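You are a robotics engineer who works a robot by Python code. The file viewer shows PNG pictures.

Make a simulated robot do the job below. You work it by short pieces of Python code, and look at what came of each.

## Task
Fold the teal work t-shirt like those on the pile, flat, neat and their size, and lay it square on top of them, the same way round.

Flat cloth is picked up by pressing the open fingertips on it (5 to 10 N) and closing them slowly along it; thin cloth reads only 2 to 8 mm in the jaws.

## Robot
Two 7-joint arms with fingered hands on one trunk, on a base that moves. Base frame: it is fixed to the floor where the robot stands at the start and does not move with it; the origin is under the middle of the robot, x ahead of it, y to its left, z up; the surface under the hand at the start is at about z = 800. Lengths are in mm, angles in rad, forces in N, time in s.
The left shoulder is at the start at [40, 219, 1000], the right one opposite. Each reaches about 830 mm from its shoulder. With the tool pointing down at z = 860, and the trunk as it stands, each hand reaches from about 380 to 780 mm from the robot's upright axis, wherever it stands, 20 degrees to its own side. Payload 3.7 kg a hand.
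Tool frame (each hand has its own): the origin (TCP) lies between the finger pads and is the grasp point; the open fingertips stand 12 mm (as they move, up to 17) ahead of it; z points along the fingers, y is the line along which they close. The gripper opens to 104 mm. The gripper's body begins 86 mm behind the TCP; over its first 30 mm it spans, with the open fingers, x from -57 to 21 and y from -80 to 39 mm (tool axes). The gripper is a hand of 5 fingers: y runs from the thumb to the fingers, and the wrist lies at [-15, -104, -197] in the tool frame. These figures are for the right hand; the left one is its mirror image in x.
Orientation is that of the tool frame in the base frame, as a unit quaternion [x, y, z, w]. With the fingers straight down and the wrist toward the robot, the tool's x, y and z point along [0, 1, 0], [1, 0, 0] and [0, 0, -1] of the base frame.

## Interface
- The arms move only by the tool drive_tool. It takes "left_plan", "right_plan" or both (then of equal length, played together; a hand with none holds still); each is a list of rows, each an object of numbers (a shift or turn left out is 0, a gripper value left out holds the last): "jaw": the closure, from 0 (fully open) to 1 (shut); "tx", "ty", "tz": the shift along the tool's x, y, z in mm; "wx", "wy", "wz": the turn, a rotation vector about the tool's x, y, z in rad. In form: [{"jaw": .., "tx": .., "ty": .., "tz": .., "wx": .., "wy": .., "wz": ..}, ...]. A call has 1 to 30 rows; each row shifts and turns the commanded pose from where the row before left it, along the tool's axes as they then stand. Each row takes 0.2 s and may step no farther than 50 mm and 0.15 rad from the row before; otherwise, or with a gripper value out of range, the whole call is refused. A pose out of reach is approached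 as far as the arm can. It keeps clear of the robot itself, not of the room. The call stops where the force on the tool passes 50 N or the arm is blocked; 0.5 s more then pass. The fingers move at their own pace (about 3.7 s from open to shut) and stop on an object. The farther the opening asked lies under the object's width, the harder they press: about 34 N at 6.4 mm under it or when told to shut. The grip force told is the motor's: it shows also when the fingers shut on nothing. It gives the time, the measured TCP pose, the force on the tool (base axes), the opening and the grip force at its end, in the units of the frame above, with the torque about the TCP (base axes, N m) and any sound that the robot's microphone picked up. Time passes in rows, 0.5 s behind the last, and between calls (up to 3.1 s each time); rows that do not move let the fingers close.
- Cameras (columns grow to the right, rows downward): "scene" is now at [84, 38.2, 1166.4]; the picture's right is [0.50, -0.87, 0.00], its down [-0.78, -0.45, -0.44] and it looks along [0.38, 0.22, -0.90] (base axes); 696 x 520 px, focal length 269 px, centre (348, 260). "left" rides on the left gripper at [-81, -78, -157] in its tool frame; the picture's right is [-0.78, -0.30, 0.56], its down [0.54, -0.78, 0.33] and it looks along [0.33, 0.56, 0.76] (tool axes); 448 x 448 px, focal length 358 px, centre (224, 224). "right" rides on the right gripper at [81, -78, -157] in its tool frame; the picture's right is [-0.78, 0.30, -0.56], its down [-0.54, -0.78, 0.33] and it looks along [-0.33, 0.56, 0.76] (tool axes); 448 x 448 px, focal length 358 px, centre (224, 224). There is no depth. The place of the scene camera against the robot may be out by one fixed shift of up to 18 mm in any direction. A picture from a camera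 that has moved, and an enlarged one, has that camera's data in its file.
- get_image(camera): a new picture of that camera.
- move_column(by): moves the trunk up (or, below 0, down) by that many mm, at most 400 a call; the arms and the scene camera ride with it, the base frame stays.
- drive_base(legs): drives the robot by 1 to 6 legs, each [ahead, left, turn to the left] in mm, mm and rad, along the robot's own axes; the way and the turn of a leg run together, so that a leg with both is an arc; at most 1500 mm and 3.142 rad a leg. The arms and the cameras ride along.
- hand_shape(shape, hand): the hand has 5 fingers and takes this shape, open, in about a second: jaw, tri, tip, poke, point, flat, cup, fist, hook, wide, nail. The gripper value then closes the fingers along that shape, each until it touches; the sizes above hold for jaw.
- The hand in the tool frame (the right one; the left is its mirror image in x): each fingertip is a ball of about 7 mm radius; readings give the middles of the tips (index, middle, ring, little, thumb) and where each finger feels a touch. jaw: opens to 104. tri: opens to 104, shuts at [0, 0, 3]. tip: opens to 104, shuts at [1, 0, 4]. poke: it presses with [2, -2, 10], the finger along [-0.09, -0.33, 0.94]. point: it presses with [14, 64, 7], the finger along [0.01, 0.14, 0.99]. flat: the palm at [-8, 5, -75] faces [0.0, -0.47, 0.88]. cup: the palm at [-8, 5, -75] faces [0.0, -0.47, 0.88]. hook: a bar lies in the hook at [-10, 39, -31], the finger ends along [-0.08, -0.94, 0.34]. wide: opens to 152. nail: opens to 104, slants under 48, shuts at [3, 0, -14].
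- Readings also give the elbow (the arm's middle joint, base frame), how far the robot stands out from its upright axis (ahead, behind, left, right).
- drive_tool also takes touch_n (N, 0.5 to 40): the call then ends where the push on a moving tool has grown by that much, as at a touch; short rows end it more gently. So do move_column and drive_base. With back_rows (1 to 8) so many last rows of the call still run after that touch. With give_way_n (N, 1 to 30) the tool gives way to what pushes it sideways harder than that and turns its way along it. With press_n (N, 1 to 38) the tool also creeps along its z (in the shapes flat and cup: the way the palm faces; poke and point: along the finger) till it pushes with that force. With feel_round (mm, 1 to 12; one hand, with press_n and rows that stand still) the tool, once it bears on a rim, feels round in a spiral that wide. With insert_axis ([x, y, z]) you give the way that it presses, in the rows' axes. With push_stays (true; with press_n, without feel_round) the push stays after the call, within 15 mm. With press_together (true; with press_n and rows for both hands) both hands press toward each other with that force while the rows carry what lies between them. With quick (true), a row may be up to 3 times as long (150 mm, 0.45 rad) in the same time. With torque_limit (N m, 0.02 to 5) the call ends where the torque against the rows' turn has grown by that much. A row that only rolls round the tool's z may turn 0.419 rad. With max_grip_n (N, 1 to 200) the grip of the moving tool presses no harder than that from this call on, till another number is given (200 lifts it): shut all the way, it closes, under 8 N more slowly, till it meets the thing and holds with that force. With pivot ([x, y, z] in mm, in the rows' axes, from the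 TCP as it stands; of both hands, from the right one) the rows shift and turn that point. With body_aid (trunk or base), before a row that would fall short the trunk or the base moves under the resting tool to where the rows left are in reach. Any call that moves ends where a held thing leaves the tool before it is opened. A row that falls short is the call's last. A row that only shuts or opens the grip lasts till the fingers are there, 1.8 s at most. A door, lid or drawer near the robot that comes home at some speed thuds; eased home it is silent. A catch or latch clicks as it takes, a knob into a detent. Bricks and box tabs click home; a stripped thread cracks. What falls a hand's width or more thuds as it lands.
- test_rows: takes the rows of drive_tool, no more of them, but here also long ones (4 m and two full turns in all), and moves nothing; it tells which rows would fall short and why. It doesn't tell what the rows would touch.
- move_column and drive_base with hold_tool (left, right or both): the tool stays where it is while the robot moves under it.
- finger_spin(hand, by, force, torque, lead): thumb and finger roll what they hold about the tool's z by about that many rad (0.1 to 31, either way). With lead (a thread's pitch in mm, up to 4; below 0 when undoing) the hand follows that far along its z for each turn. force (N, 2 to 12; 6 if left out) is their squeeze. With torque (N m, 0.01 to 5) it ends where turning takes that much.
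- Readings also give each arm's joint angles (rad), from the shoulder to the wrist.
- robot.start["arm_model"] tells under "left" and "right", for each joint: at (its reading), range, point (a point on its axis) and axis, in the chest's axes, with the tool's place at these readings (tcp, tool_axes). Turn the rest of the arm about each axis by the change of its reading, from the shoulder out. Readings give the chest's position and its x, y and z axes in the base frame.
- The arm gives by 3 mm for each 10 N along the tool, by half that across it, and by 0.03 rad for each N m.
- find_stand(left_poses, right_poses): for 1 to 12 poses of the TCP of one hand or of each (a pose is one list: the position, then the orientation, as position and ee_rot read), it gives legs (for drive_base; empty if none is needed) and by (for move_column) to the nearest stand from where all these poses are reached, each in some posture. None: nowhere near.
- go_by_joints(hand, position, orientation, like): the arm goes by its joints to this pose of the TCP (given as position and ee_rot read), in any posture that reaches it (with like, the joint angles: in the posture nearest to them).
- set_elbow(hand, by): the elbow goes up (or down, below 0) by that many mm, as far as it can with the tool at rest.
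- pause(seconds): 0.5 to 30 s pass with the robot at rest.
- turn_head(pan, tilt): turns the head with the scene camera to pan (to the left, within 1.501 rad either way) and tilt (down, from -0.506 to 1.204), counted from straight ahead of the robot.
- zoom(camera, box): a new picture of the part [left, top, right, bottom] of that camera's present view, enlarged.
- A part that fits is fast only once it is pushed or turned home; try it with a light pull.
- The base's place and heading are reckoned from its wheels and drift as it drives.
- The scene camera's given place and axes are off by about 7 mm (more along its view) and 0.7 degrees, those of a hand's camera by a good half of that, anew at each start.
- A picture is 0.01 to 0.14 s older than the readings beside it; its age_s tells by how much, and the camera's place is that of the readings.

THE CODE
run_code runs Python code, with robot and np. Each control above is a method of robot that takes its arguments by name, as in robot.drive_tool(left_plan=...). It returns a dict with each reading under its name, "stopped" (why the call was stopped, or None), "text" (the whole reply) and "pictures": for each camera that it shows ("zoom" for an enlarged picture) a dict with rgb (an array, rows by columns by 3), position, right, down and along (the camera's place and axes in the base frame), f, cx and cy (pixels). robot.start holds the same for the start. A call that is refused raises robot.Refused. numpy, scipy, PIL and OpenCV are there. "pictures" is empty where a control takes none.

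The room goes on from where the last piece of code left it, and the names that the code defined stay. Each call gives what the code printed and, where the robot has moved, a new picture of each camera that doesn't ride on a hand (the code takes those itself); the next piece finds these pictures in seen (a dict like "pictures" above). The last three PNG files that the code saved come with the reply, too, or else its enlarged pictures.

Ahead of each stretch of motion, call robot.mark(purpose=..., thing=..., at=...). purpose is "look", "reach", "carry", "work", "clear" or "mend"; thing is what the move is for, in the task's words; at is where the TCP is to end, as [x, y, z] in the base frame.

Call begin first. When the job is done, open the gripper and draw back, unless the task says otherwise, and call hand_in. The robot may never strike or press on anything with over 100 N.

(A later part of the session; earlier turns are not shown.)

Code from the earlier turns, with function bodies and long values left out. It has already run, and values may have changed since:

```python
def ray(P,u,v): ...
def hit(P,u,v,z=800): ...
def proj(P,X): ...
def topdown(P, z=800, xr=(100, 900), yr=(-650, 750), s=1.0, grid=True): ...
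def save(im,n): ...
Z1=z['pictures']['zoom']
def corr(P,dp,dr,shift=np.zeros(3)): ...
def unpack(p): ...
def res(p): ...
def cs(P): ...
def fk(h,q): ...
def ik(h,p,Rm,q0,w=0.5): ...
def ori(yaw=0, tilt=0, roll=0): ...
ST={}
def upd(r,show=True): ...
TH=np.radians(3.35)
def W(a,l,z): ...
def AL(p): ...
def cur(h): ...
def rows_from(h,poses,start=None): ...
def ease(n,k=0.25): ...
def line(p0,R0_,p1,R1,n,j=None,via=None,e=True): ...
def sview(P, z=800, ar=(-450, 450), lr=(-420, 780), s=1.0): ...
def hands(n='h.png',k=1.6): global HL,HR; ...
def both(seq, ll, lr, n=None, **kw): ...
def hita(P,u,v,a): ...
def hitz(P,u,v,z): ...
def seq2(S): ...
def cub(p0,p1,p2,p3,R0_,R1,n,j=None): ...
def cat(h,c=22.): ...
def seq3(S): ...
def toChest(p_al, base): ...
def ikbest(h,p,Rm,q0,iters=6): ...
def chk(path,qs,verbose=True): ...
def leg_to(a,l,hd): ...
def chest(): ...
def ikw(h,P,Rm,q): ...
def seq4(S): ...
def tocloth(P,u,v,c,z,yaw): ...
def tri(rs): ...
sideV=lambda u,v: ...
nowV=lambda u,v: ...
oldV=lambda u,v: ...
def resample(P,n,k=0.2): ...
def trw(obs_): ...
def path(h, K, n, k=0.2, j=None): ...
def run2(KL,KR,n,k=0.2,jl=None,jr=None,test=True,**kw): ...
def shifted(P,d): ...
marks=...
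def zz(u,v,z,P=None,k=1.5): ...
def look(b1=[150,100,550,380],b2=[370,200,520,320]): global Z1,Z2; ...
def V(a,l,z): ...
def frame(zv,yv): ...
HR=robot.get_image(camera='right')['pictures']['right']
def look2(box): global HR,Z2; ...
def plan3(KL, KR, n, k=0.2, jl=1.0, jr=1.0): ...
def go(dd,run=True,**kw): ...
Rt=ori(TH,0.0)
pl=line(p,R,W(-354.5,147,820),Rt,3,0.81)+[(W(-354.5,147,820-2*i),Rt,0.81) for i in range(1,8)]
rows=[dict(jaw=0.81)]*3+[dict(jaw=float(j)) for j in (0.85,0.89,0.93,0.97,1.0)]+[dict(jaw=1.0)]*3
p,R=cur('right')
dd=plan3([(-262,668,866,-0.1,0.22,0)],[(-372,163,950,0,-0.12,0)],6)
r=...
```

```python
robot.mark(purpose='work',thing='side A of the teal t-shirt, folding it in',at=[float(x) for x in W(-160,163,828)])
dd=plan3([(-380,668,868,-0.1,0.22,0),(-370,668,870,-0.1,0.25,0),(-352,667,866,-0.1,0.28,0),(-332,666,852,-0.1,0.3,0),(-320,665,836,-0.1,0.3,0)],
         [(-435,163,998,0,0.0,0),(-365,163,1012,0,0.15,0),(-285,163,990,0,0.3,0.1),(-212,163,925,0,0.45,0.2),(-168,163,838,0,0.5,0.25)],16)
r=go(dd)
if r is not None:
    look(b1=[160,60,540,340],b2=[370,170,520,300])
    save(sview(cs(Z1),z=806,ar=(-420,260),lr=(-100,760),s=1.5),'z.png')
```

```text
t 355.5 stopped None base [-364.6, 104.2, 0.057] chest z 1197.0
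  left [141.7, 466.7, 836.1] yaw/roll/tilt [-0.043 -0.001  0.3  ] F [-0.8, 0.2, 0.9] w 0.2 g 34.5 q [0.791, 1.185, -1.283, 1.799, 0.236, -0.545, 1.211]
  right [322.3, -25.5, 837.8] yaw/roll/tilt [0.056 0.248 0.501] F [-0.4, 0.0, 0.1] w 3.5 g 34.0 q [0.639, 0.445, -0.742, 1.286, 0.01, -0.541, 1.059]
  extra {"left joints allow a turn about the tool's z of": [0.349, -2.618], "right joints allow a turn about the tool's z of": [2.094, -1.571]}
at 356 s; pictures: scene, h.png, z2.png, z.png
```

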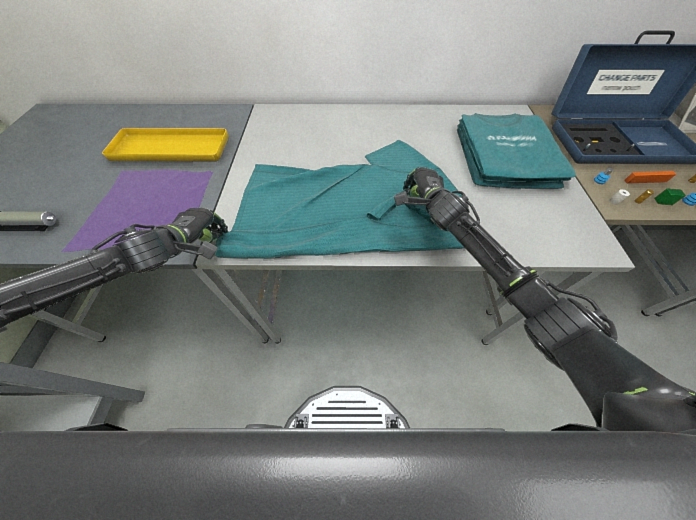

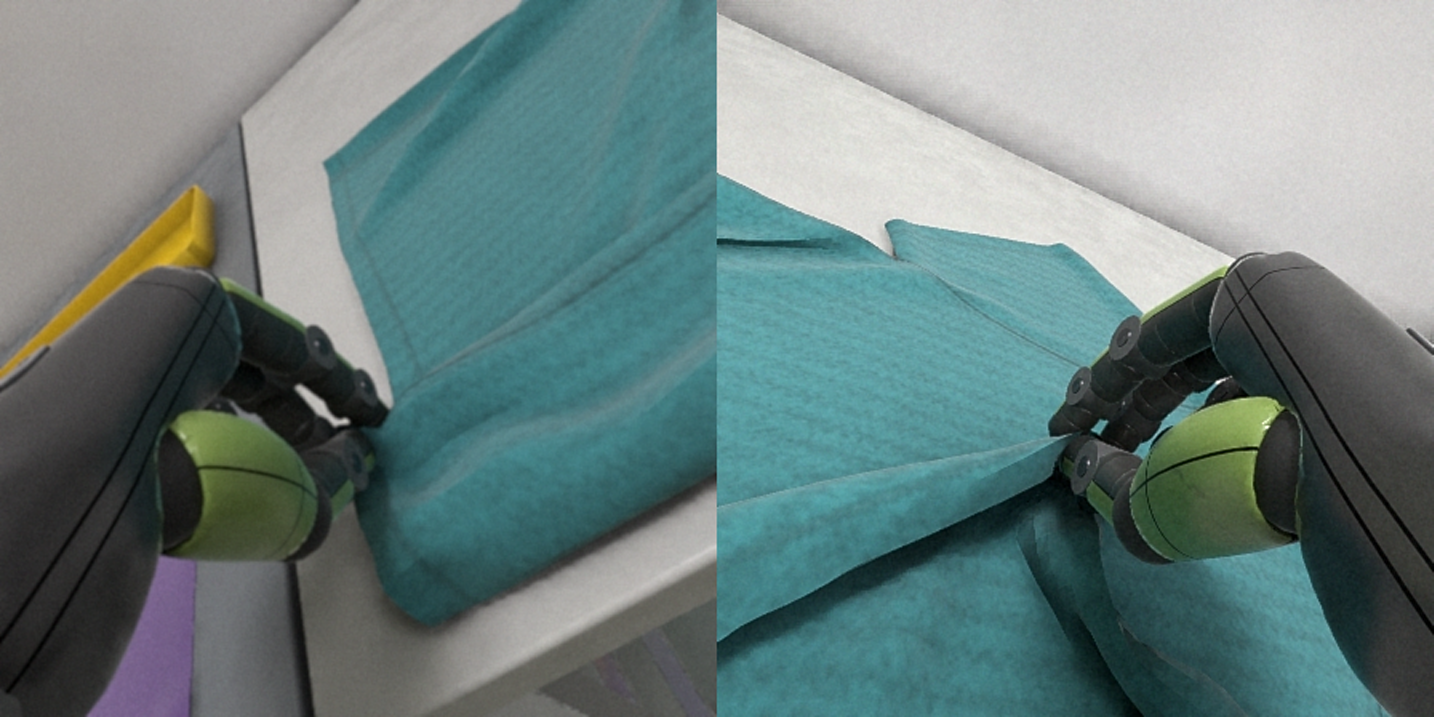

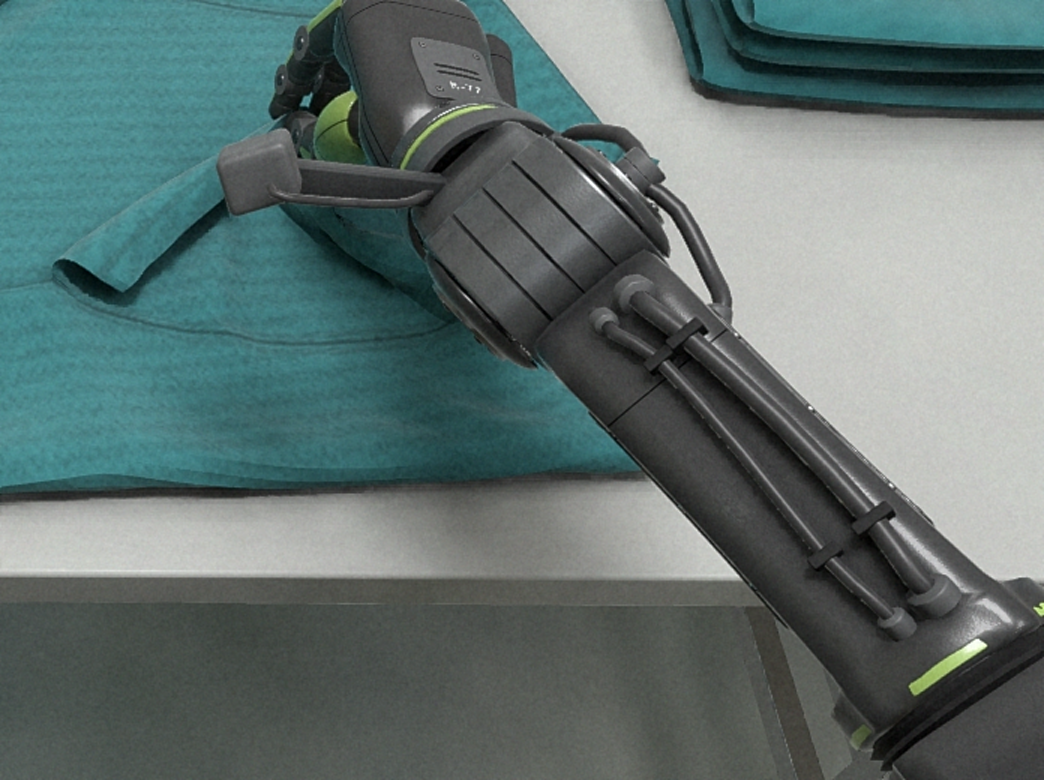

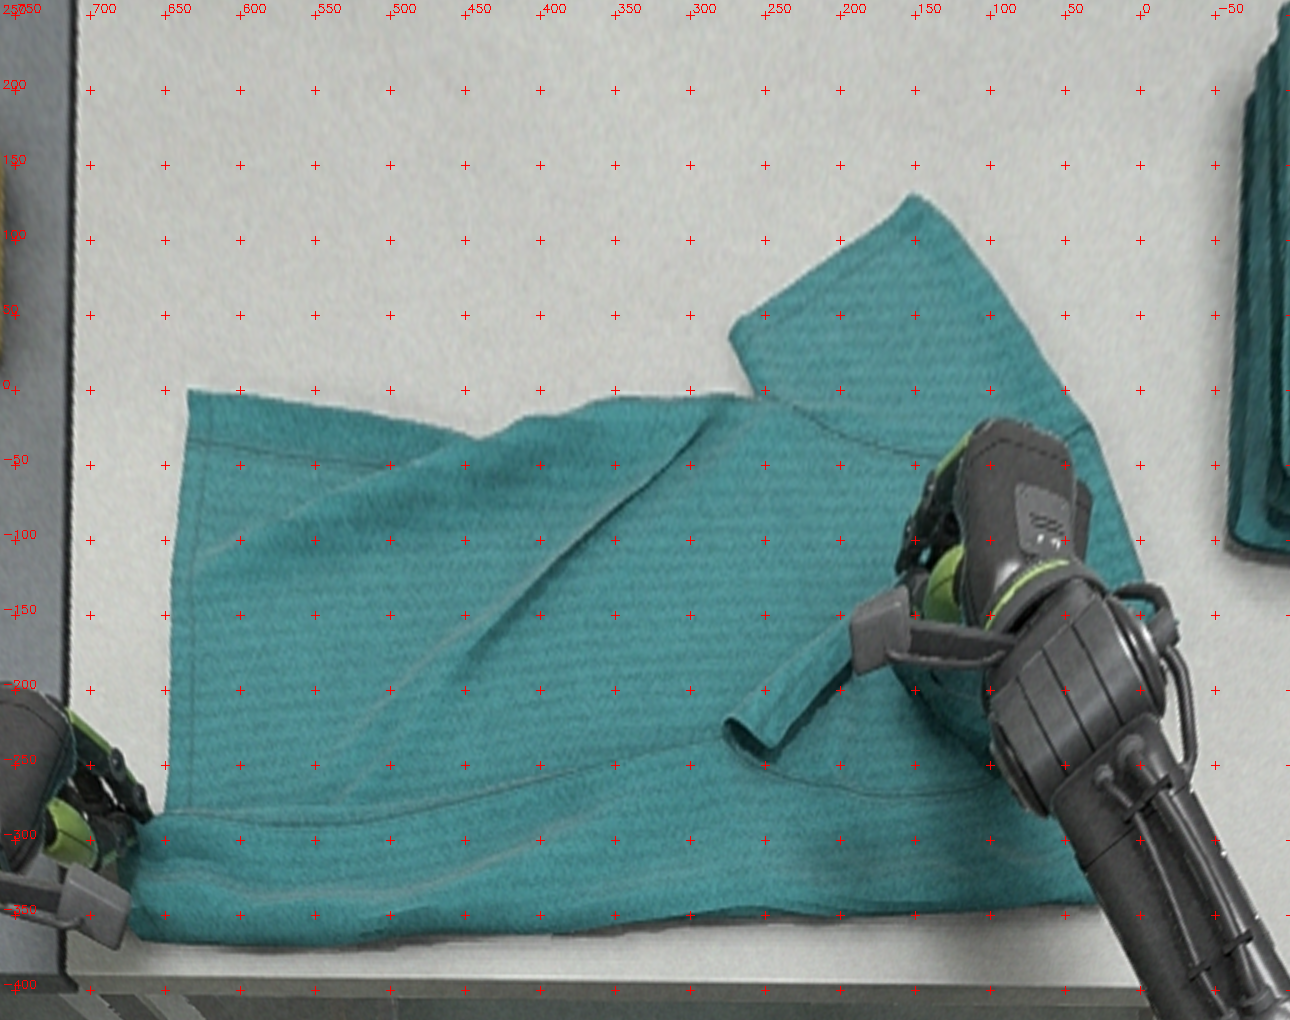

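```python
pL,RL=cur('left')
dd=plan3([(-322,665,838,-0.1,0.3,0),(-326,666,842,-0.1,0.3,0),(-330,667,846,-0.1,0.3,0),(-332,667,846,-0.1,0.3,0),(-328,667,844,-0.1,0.3,0),(-322,666,840,-0.1,0.3,0),(-315,665,835,-0.1,0.3,0),(-310,664,830,-0.1,0.3,0)],
         [(-215,163,905,0,0.35,0.2),(-290,163,965,0,0.2,0.15),(-368,163,975,0,0.05,0.15),(-420,163,945,0,0.0,0.15),(-362,163,952,0,-0.05,0.2),(-297,163,933,0,-0.12,0.25),(-247,163,888,0,-0.2,0.3),(-217,163,832,0,-0.25,0.3)],20)
r=go(dd)
if r is not None:
    look(b1=[160,60,540,340],b2=[350,170,500,300])
    save(sview(cs(Z1),z=806,ar=(-420,260),lr=(-100,760),s=1.5),'z.png')
```

```text
t 361.5 stopped None base [-364.6, 104.2, 0.057] chest z 1196.3
  left [151.3, 466.7, 830.0] yaw/roll/tilt [-0.043 -0.001  0.3  ] F [-0.9, 0.0, 0.9] w 0.2 g 33.8 q [0.794, 1.154, -1.279, 1.756, 0.248, -0.532, 1.189]
  right [274.0, -28.2, 833.1] yaw/roll/tilt [ 0.062  0.305 -0.249] F [0.2, -0.6, 0.1] w 1.8 g 34.2 q [0.963, 0.403, -0.789, 0.956, 0.997, -1.138, 0.339]
  extra {"left joints allow a turn about the tool's z of": [0.349, -2.793], "right joints allow a turn about the tool's z of": [1.222, -0.698]}
at 362 s; pictures: scene, h.png, z2.png, z.png
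```

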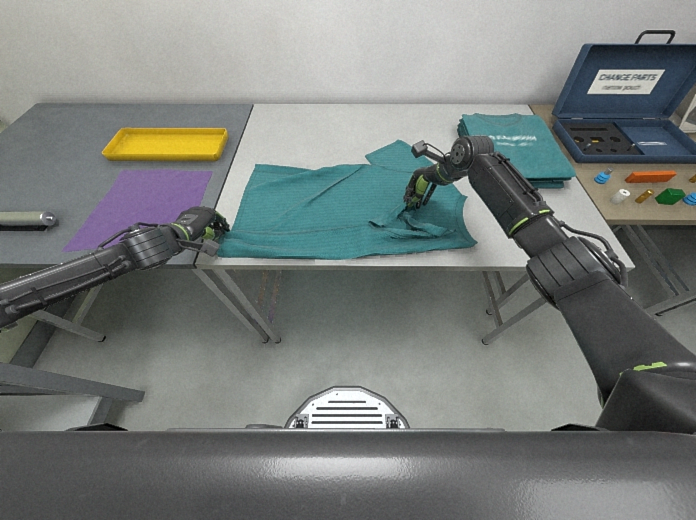

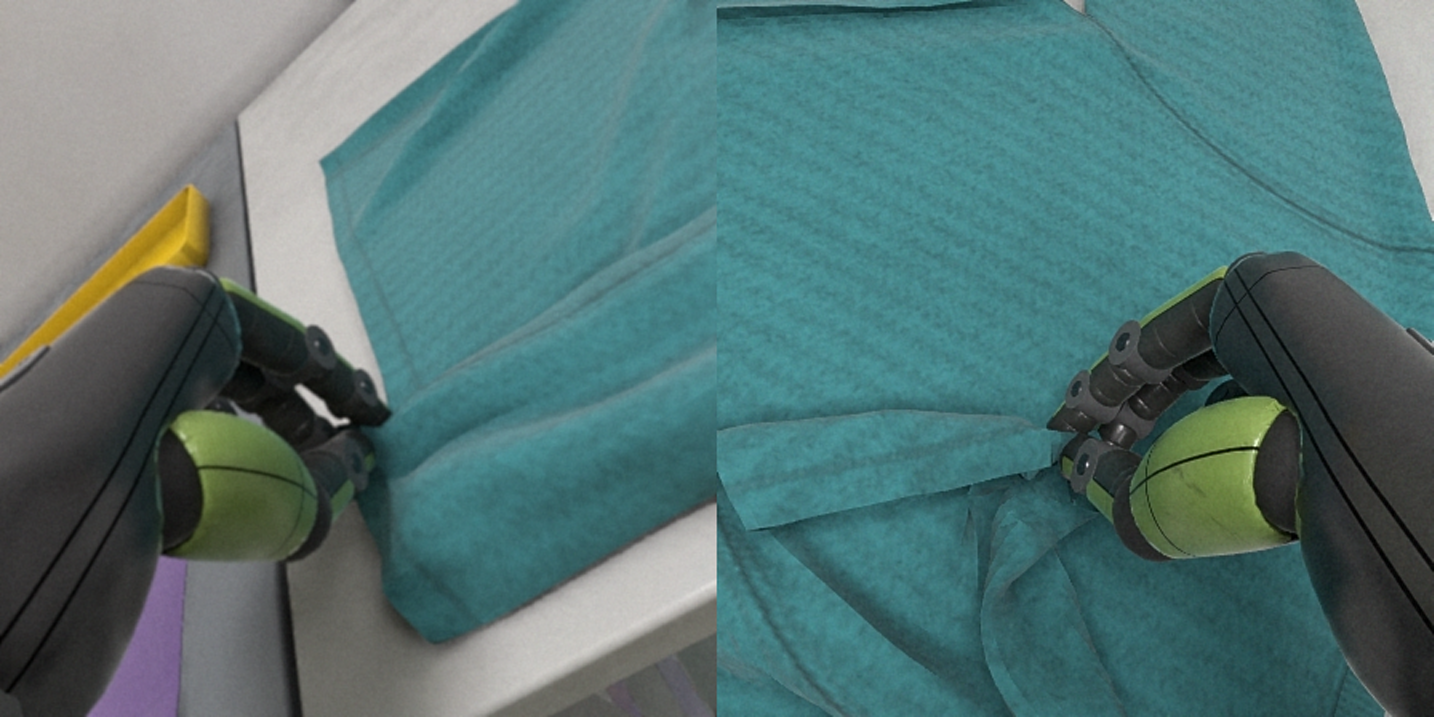

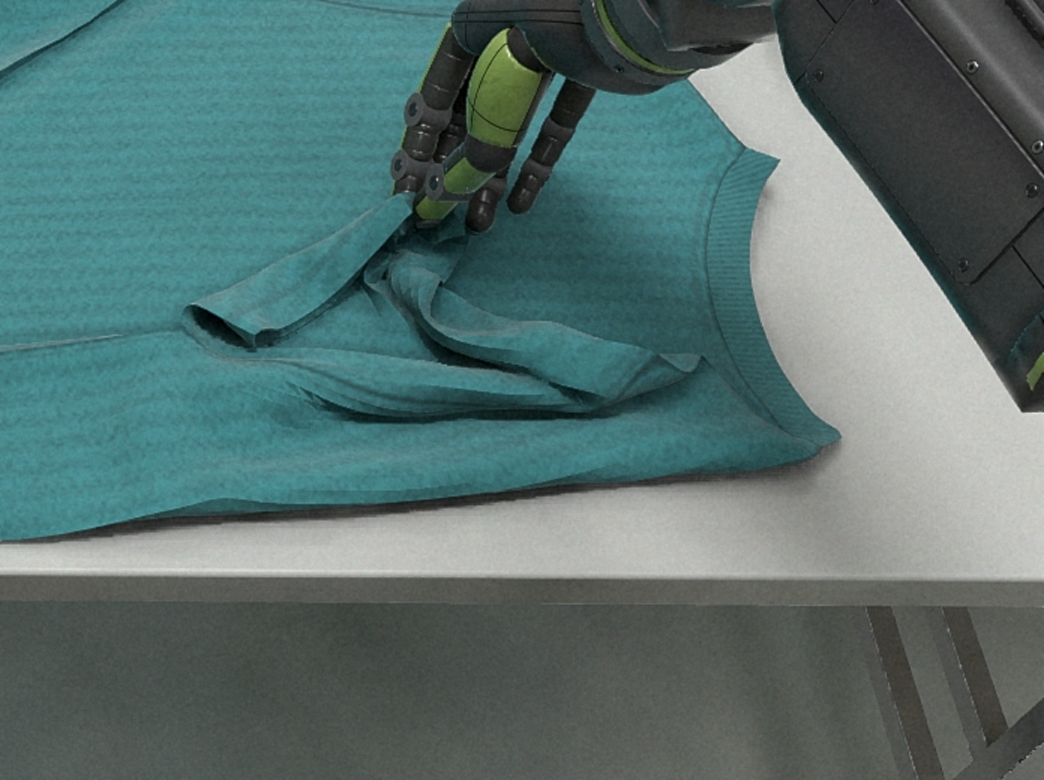

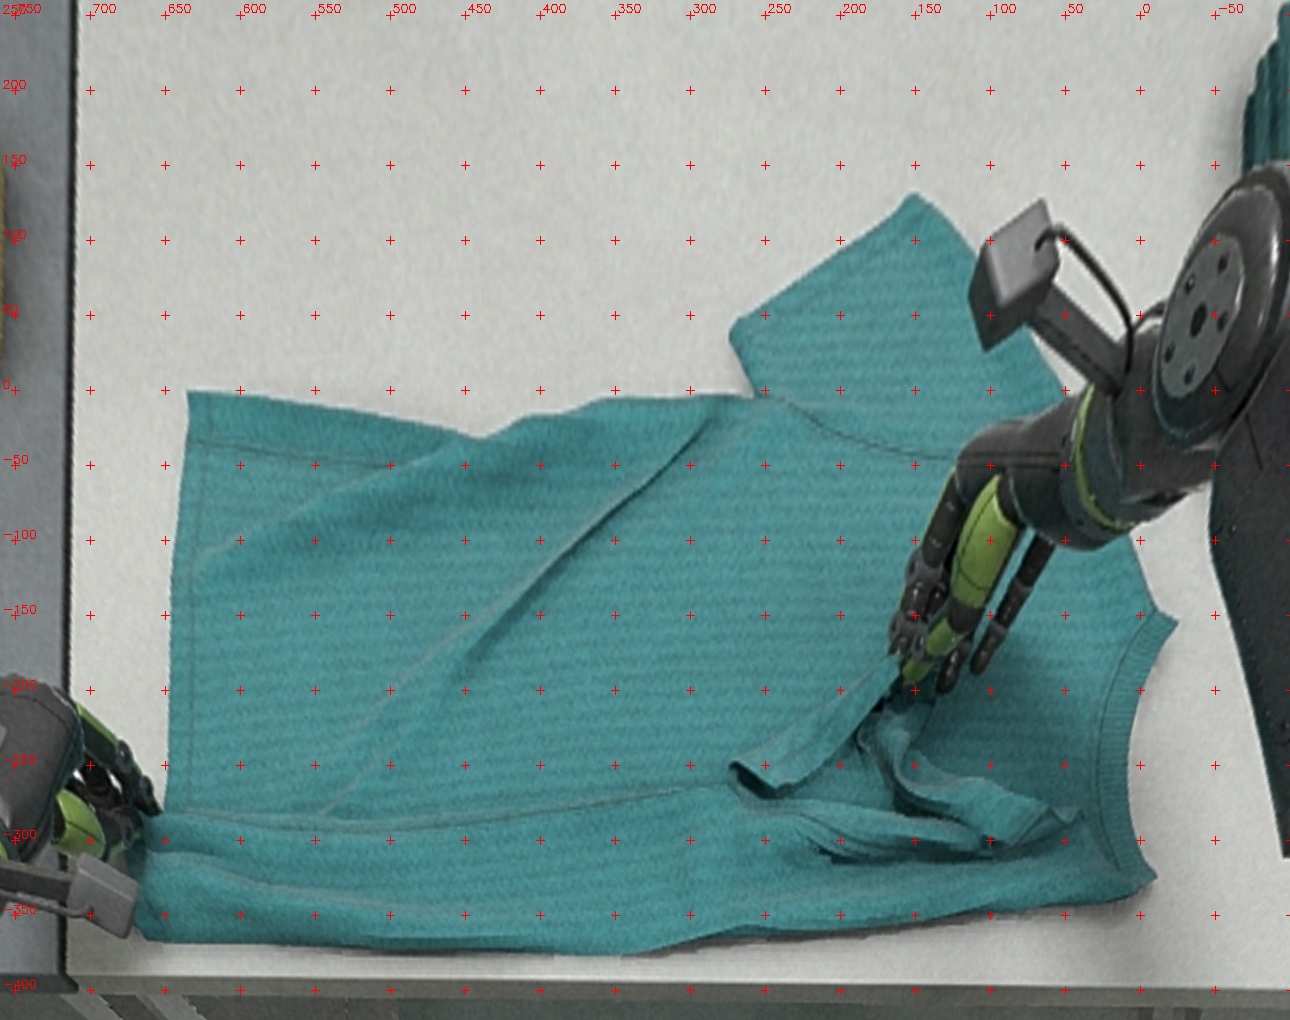

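```python
robot.mark(purpose='mend',thing='shoulder of side A of the teal t-shirt',at=[float(x) for x in W(-228,155,832)])
dd=plan3([(-316,664,838,-0.1,0.3,0),(-335,663,850,-0.1,0.27,0),(-355,662,856,-0.1,0.24,0),(-368,661,856,-0.1,0.22,0)],
         [(-262,160,915,0,-0.2,0.25),(-350,160,972,0,-0.15,0.2),(-440,160,978,0,-0.12,0.2),(-497,160,940,0,-0.12,0.25)],13)
r=go(dd)
if r is not None:
    look(b1=[160,60,540,340],b2=[370,170,520,300])
```

```text
t 364.6 stopped None base [-364.6, 104.2, 0.057] chest z 1196.2
  left [94.6, 459.0, 856.1] yaw/roll/tilt [-0.035  0.001  0.224] F [-0.5, -0.3, 0.8] w 0.2 g 34.3 q [0.799, 1.299, -1.285, 1.993, 0.349, -0.66, 1.166]
  right [-6.0, -47.8, 940.2] yaw/roll/tilt [ 0.056  0.249 -0.12 ] F [0.4, -0.3, -0.1] w 1.8 g 33.9 q [0.529, 1.086, -0.677, 2.478, 0.855, -1.403, 1.19]
  extra {"left joints allow a turn about the tool's z of": [0.349, -2.269], "right joints allow a turn about the tool's z of": [1.571, -4.189]}
at 365 s; pictures: scene, h.png, z.png, z2.png
```

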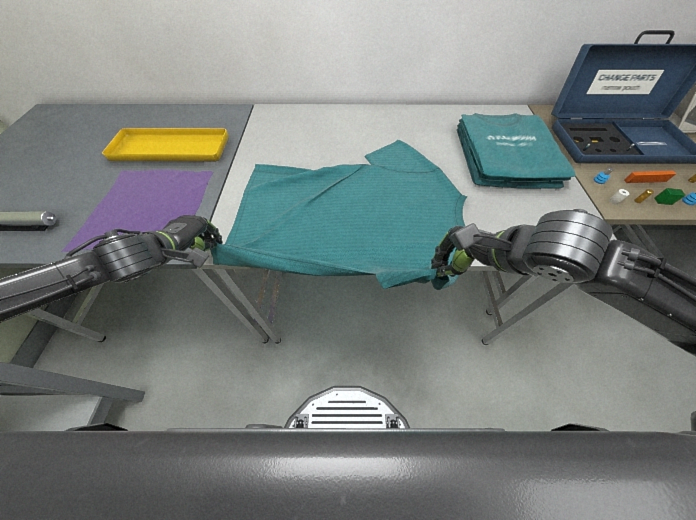

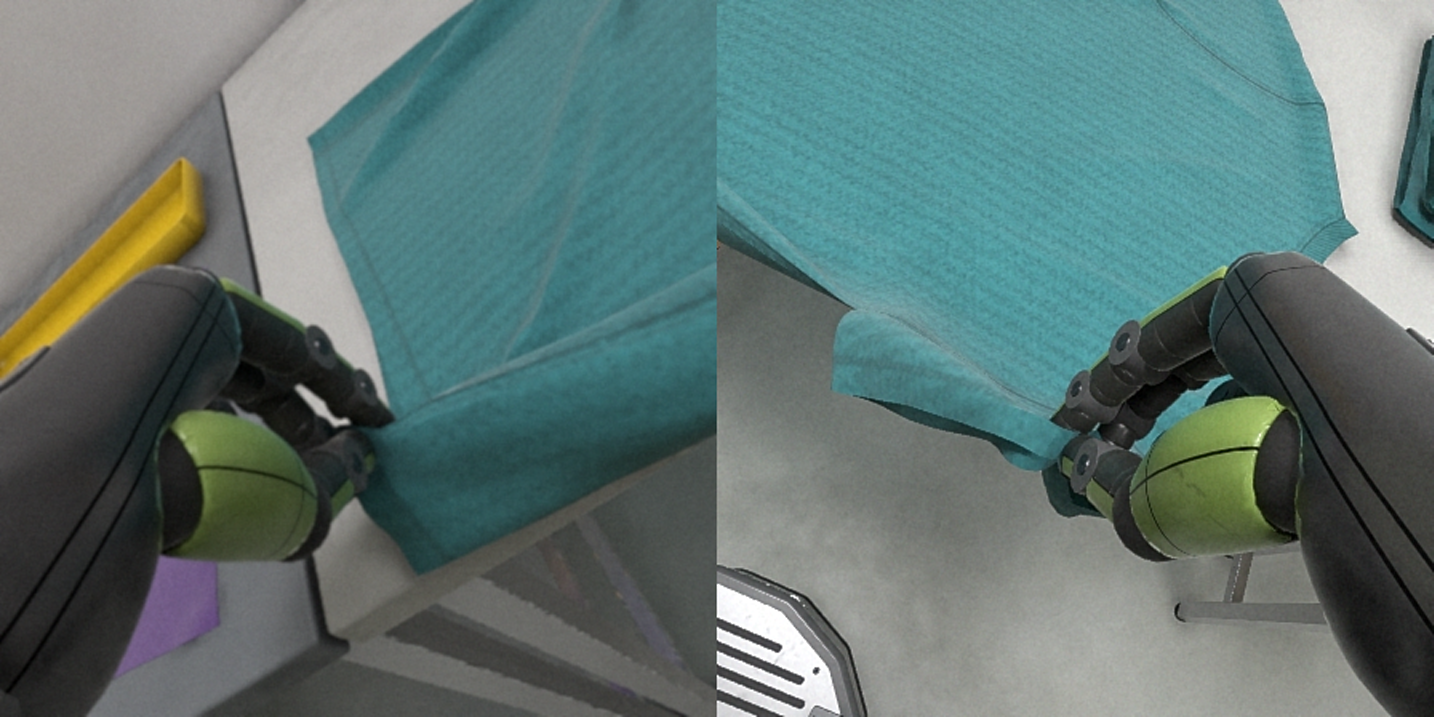

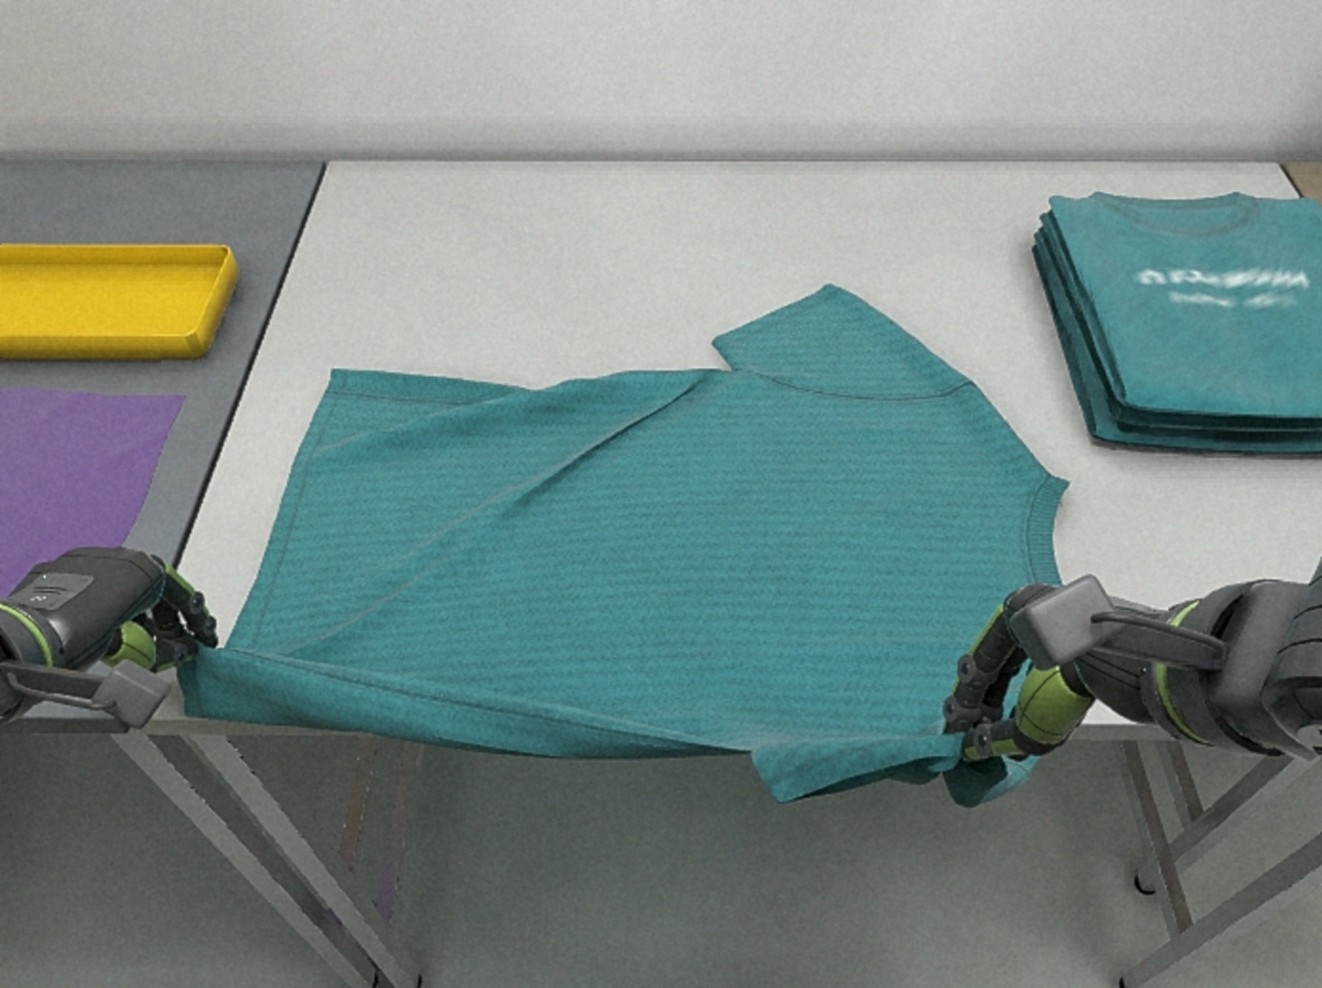

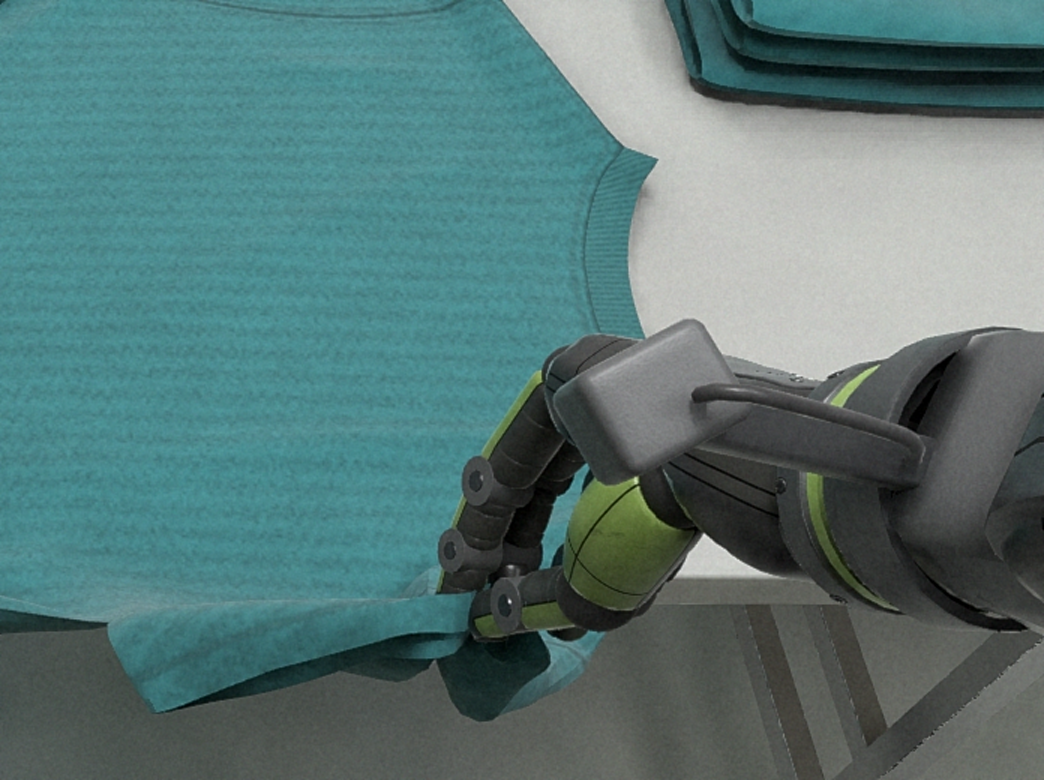

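```python
robot.mark(purpose='work',thing='side A of the teal t-shirt, folding it in',at=[float(x) for x in W(-232,156,834)])
dd=plan3([(-364,661,854,-0.1,0.22,0),(-356,662,854,-0.1,0.24,0),(-344,663,852,-0.1,0.26,0),(-330,663,846,-0.1,0.28,0),(-318,663,838,-0.1,0.3,0),(-310,663,830,-0.1,0.3,0)],
         [(-465,158,918,0,-0.12,0.25),(-415,157,930,0,-0.15,0.25),(-360,156,934,0,-0.2,0.25),(-302,156,917,0,-0.25,0.28),(-260,156,880,0,-0.28,0.3),(-234,156,834,0,-0.3,0.3)],14)
r=go(dd)
if r is not None:
    look(b1=[160,60,540,340],b2=[350,170,500,300])
    save(sview(cs(Z1),z=806,ar=(-420,260),lr=(-100,760),s=1.5),'z.png')
```

```text
t 368.5 stopped None base [-364.6, 104.2, 0.057] chest z 1197.1
  left [150.4, 465.8, 830.3] yaw/roll/tilt [-0.047  0.004  0.295] F [-1.0, 0.1, 1.1] w 0.2 g 34.1 q [0.815, 1.155, -1.306, 1.759, 0.246, -0.538, 1.196]
  right [256.7, -36.4, 833.3] yaw/roll/tilt [ 0.058  0.301 -0.303] F [0.4, -0.1, 0.0] w 1.8 g 33.8 q [0.953, 0.438, -0.799, 1.004, 1.028, -1.196, 0.349]
  extra {"left joints allow a turn about the tool's z of": [0.349, -2.793], "right joints allow a turn about the tool's z of": [1.222, -0.698]}
at 369 s; pictures: scene, h.png, z2.png, z.png
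```

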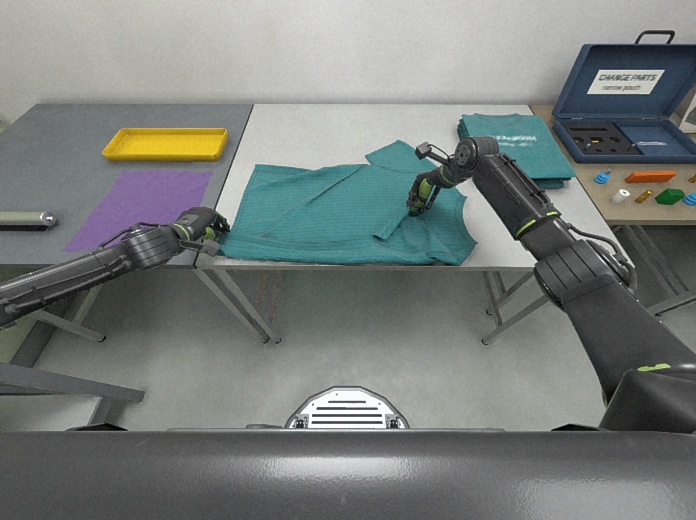

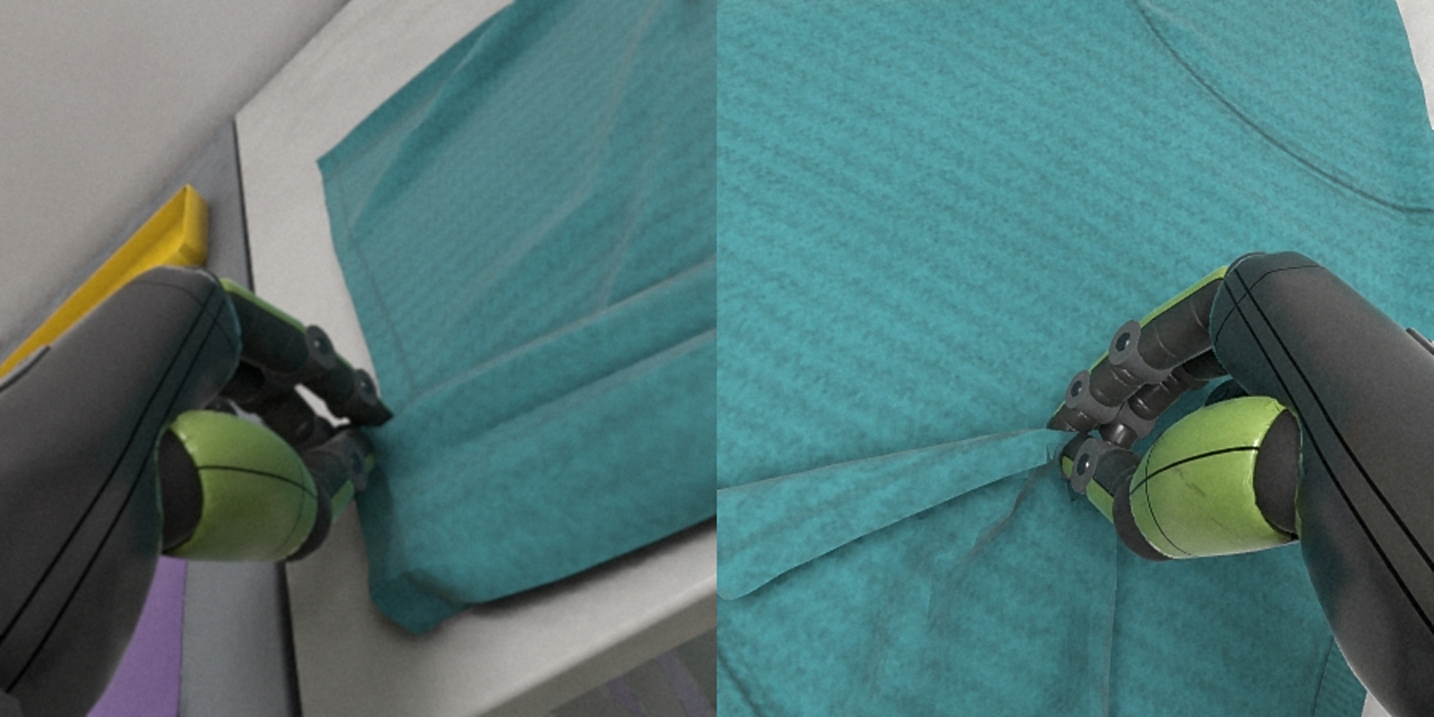

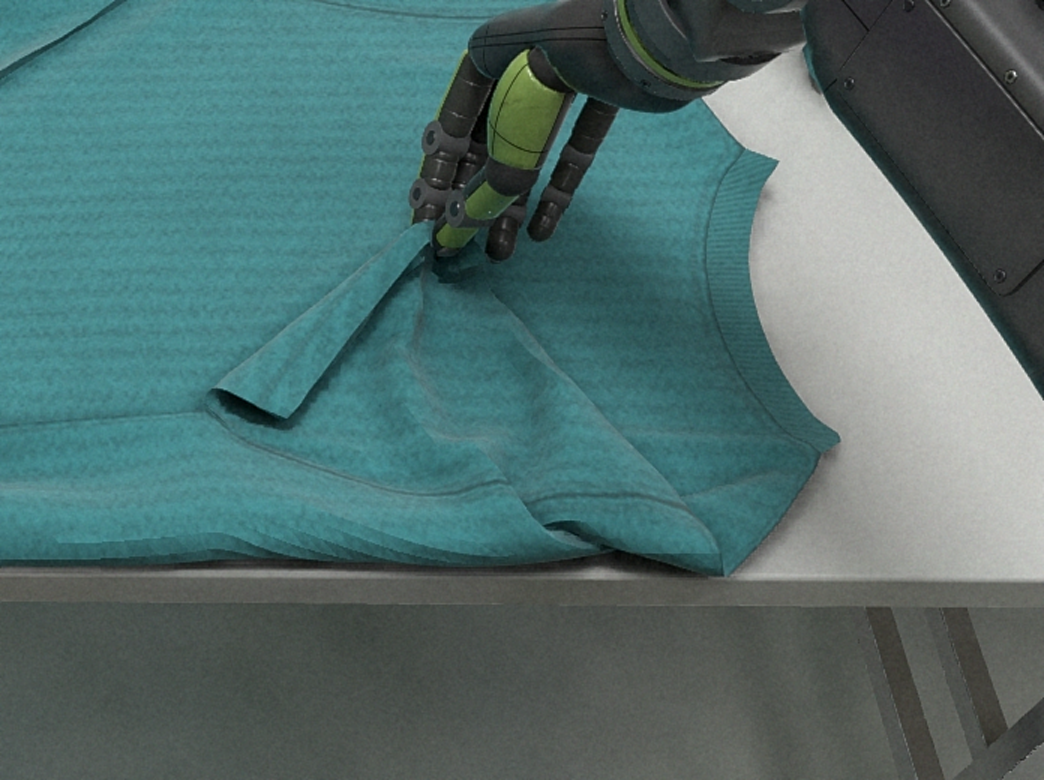

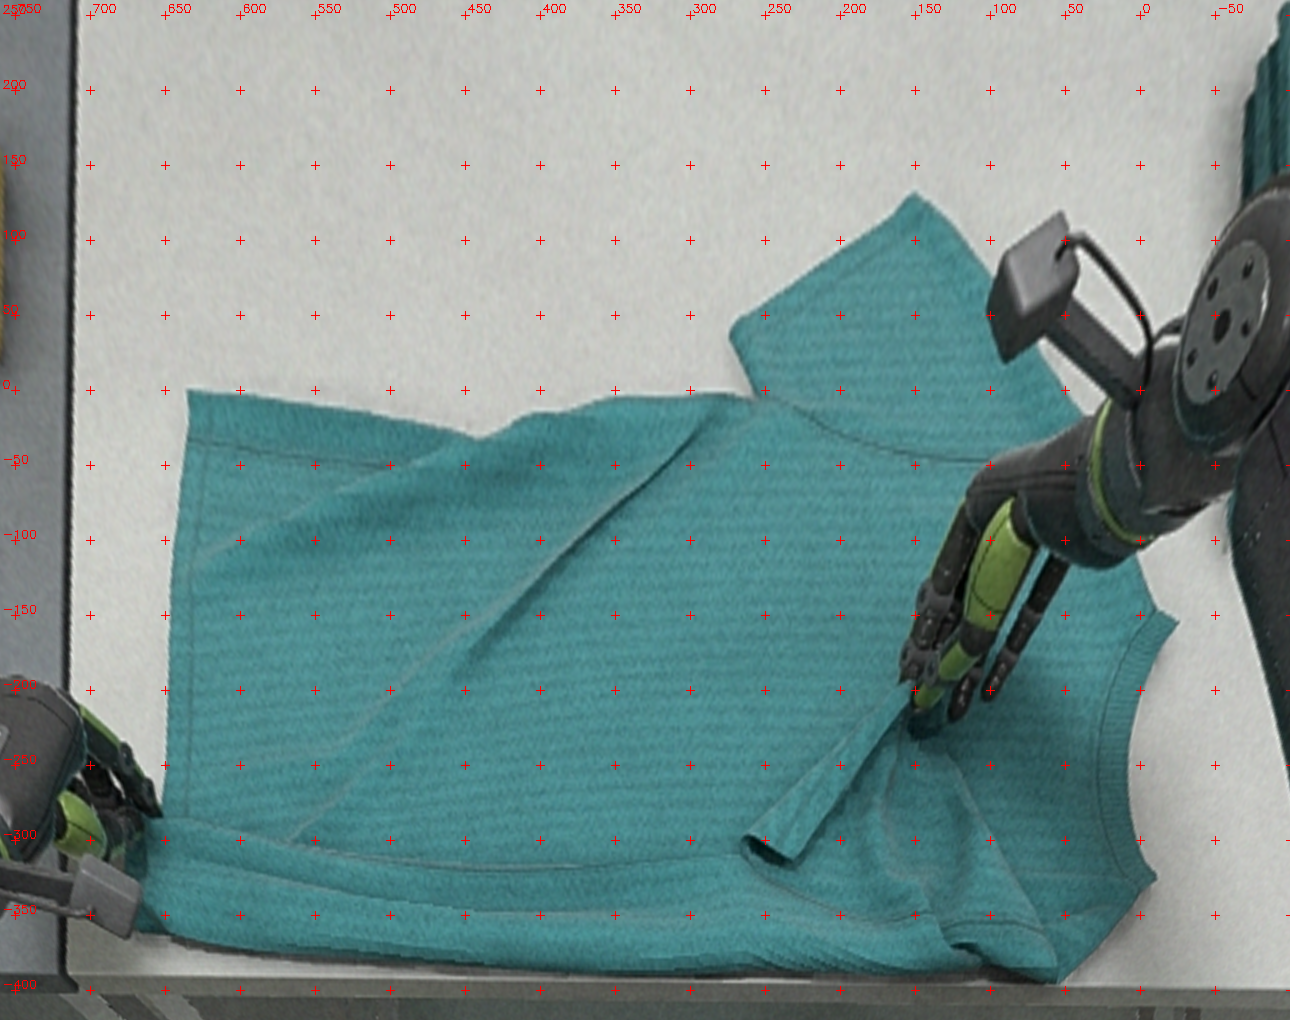

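```python
dd=plan3([(-308,667,830,-0.1,0.3,0)],[(-196,150,832,0,-0.22,0.3)],5)
r=go(dd)
if r is not None:
    look(b1=[160,60,540,340],b2=[350,170,500,300])
    save(sview(cs(Z1),z=806,ar=(-420,260),lr=(-100,760),s=1.5),'z.png')
```

```text
t 369.9 stopped None base [-364.6, 104.2, 0.057] chest z 1197.1
  left [153.8, 469.2, 829.5] yaw/roll/tilt [-0.041 -0.004  0.3  ] F [-0.8, 0.1, 1.0] w 0.2 g 34.6 q [0.812, 1.152, -1.3, 1.74, 0.246, -0.518, 1.201]
  right [295.8, -38.9, 832.2] yaw/roll/tilt [ 0.06   0.298 -0.22 ] F [0.0, -0.3, -0.6] w 1.6 g 34.1 q [1.012, 0.365, -0.784, 0.812, 1.011, -1.084, 0.253]
  extra {"left joints allow a turn about the tool's z of": [0.349, -2.793], "right joints allow a turn about the tool's z of": [1.047, -0.524]}
at 370 s; pictures: scene, h.png, z2.png, z.png
```

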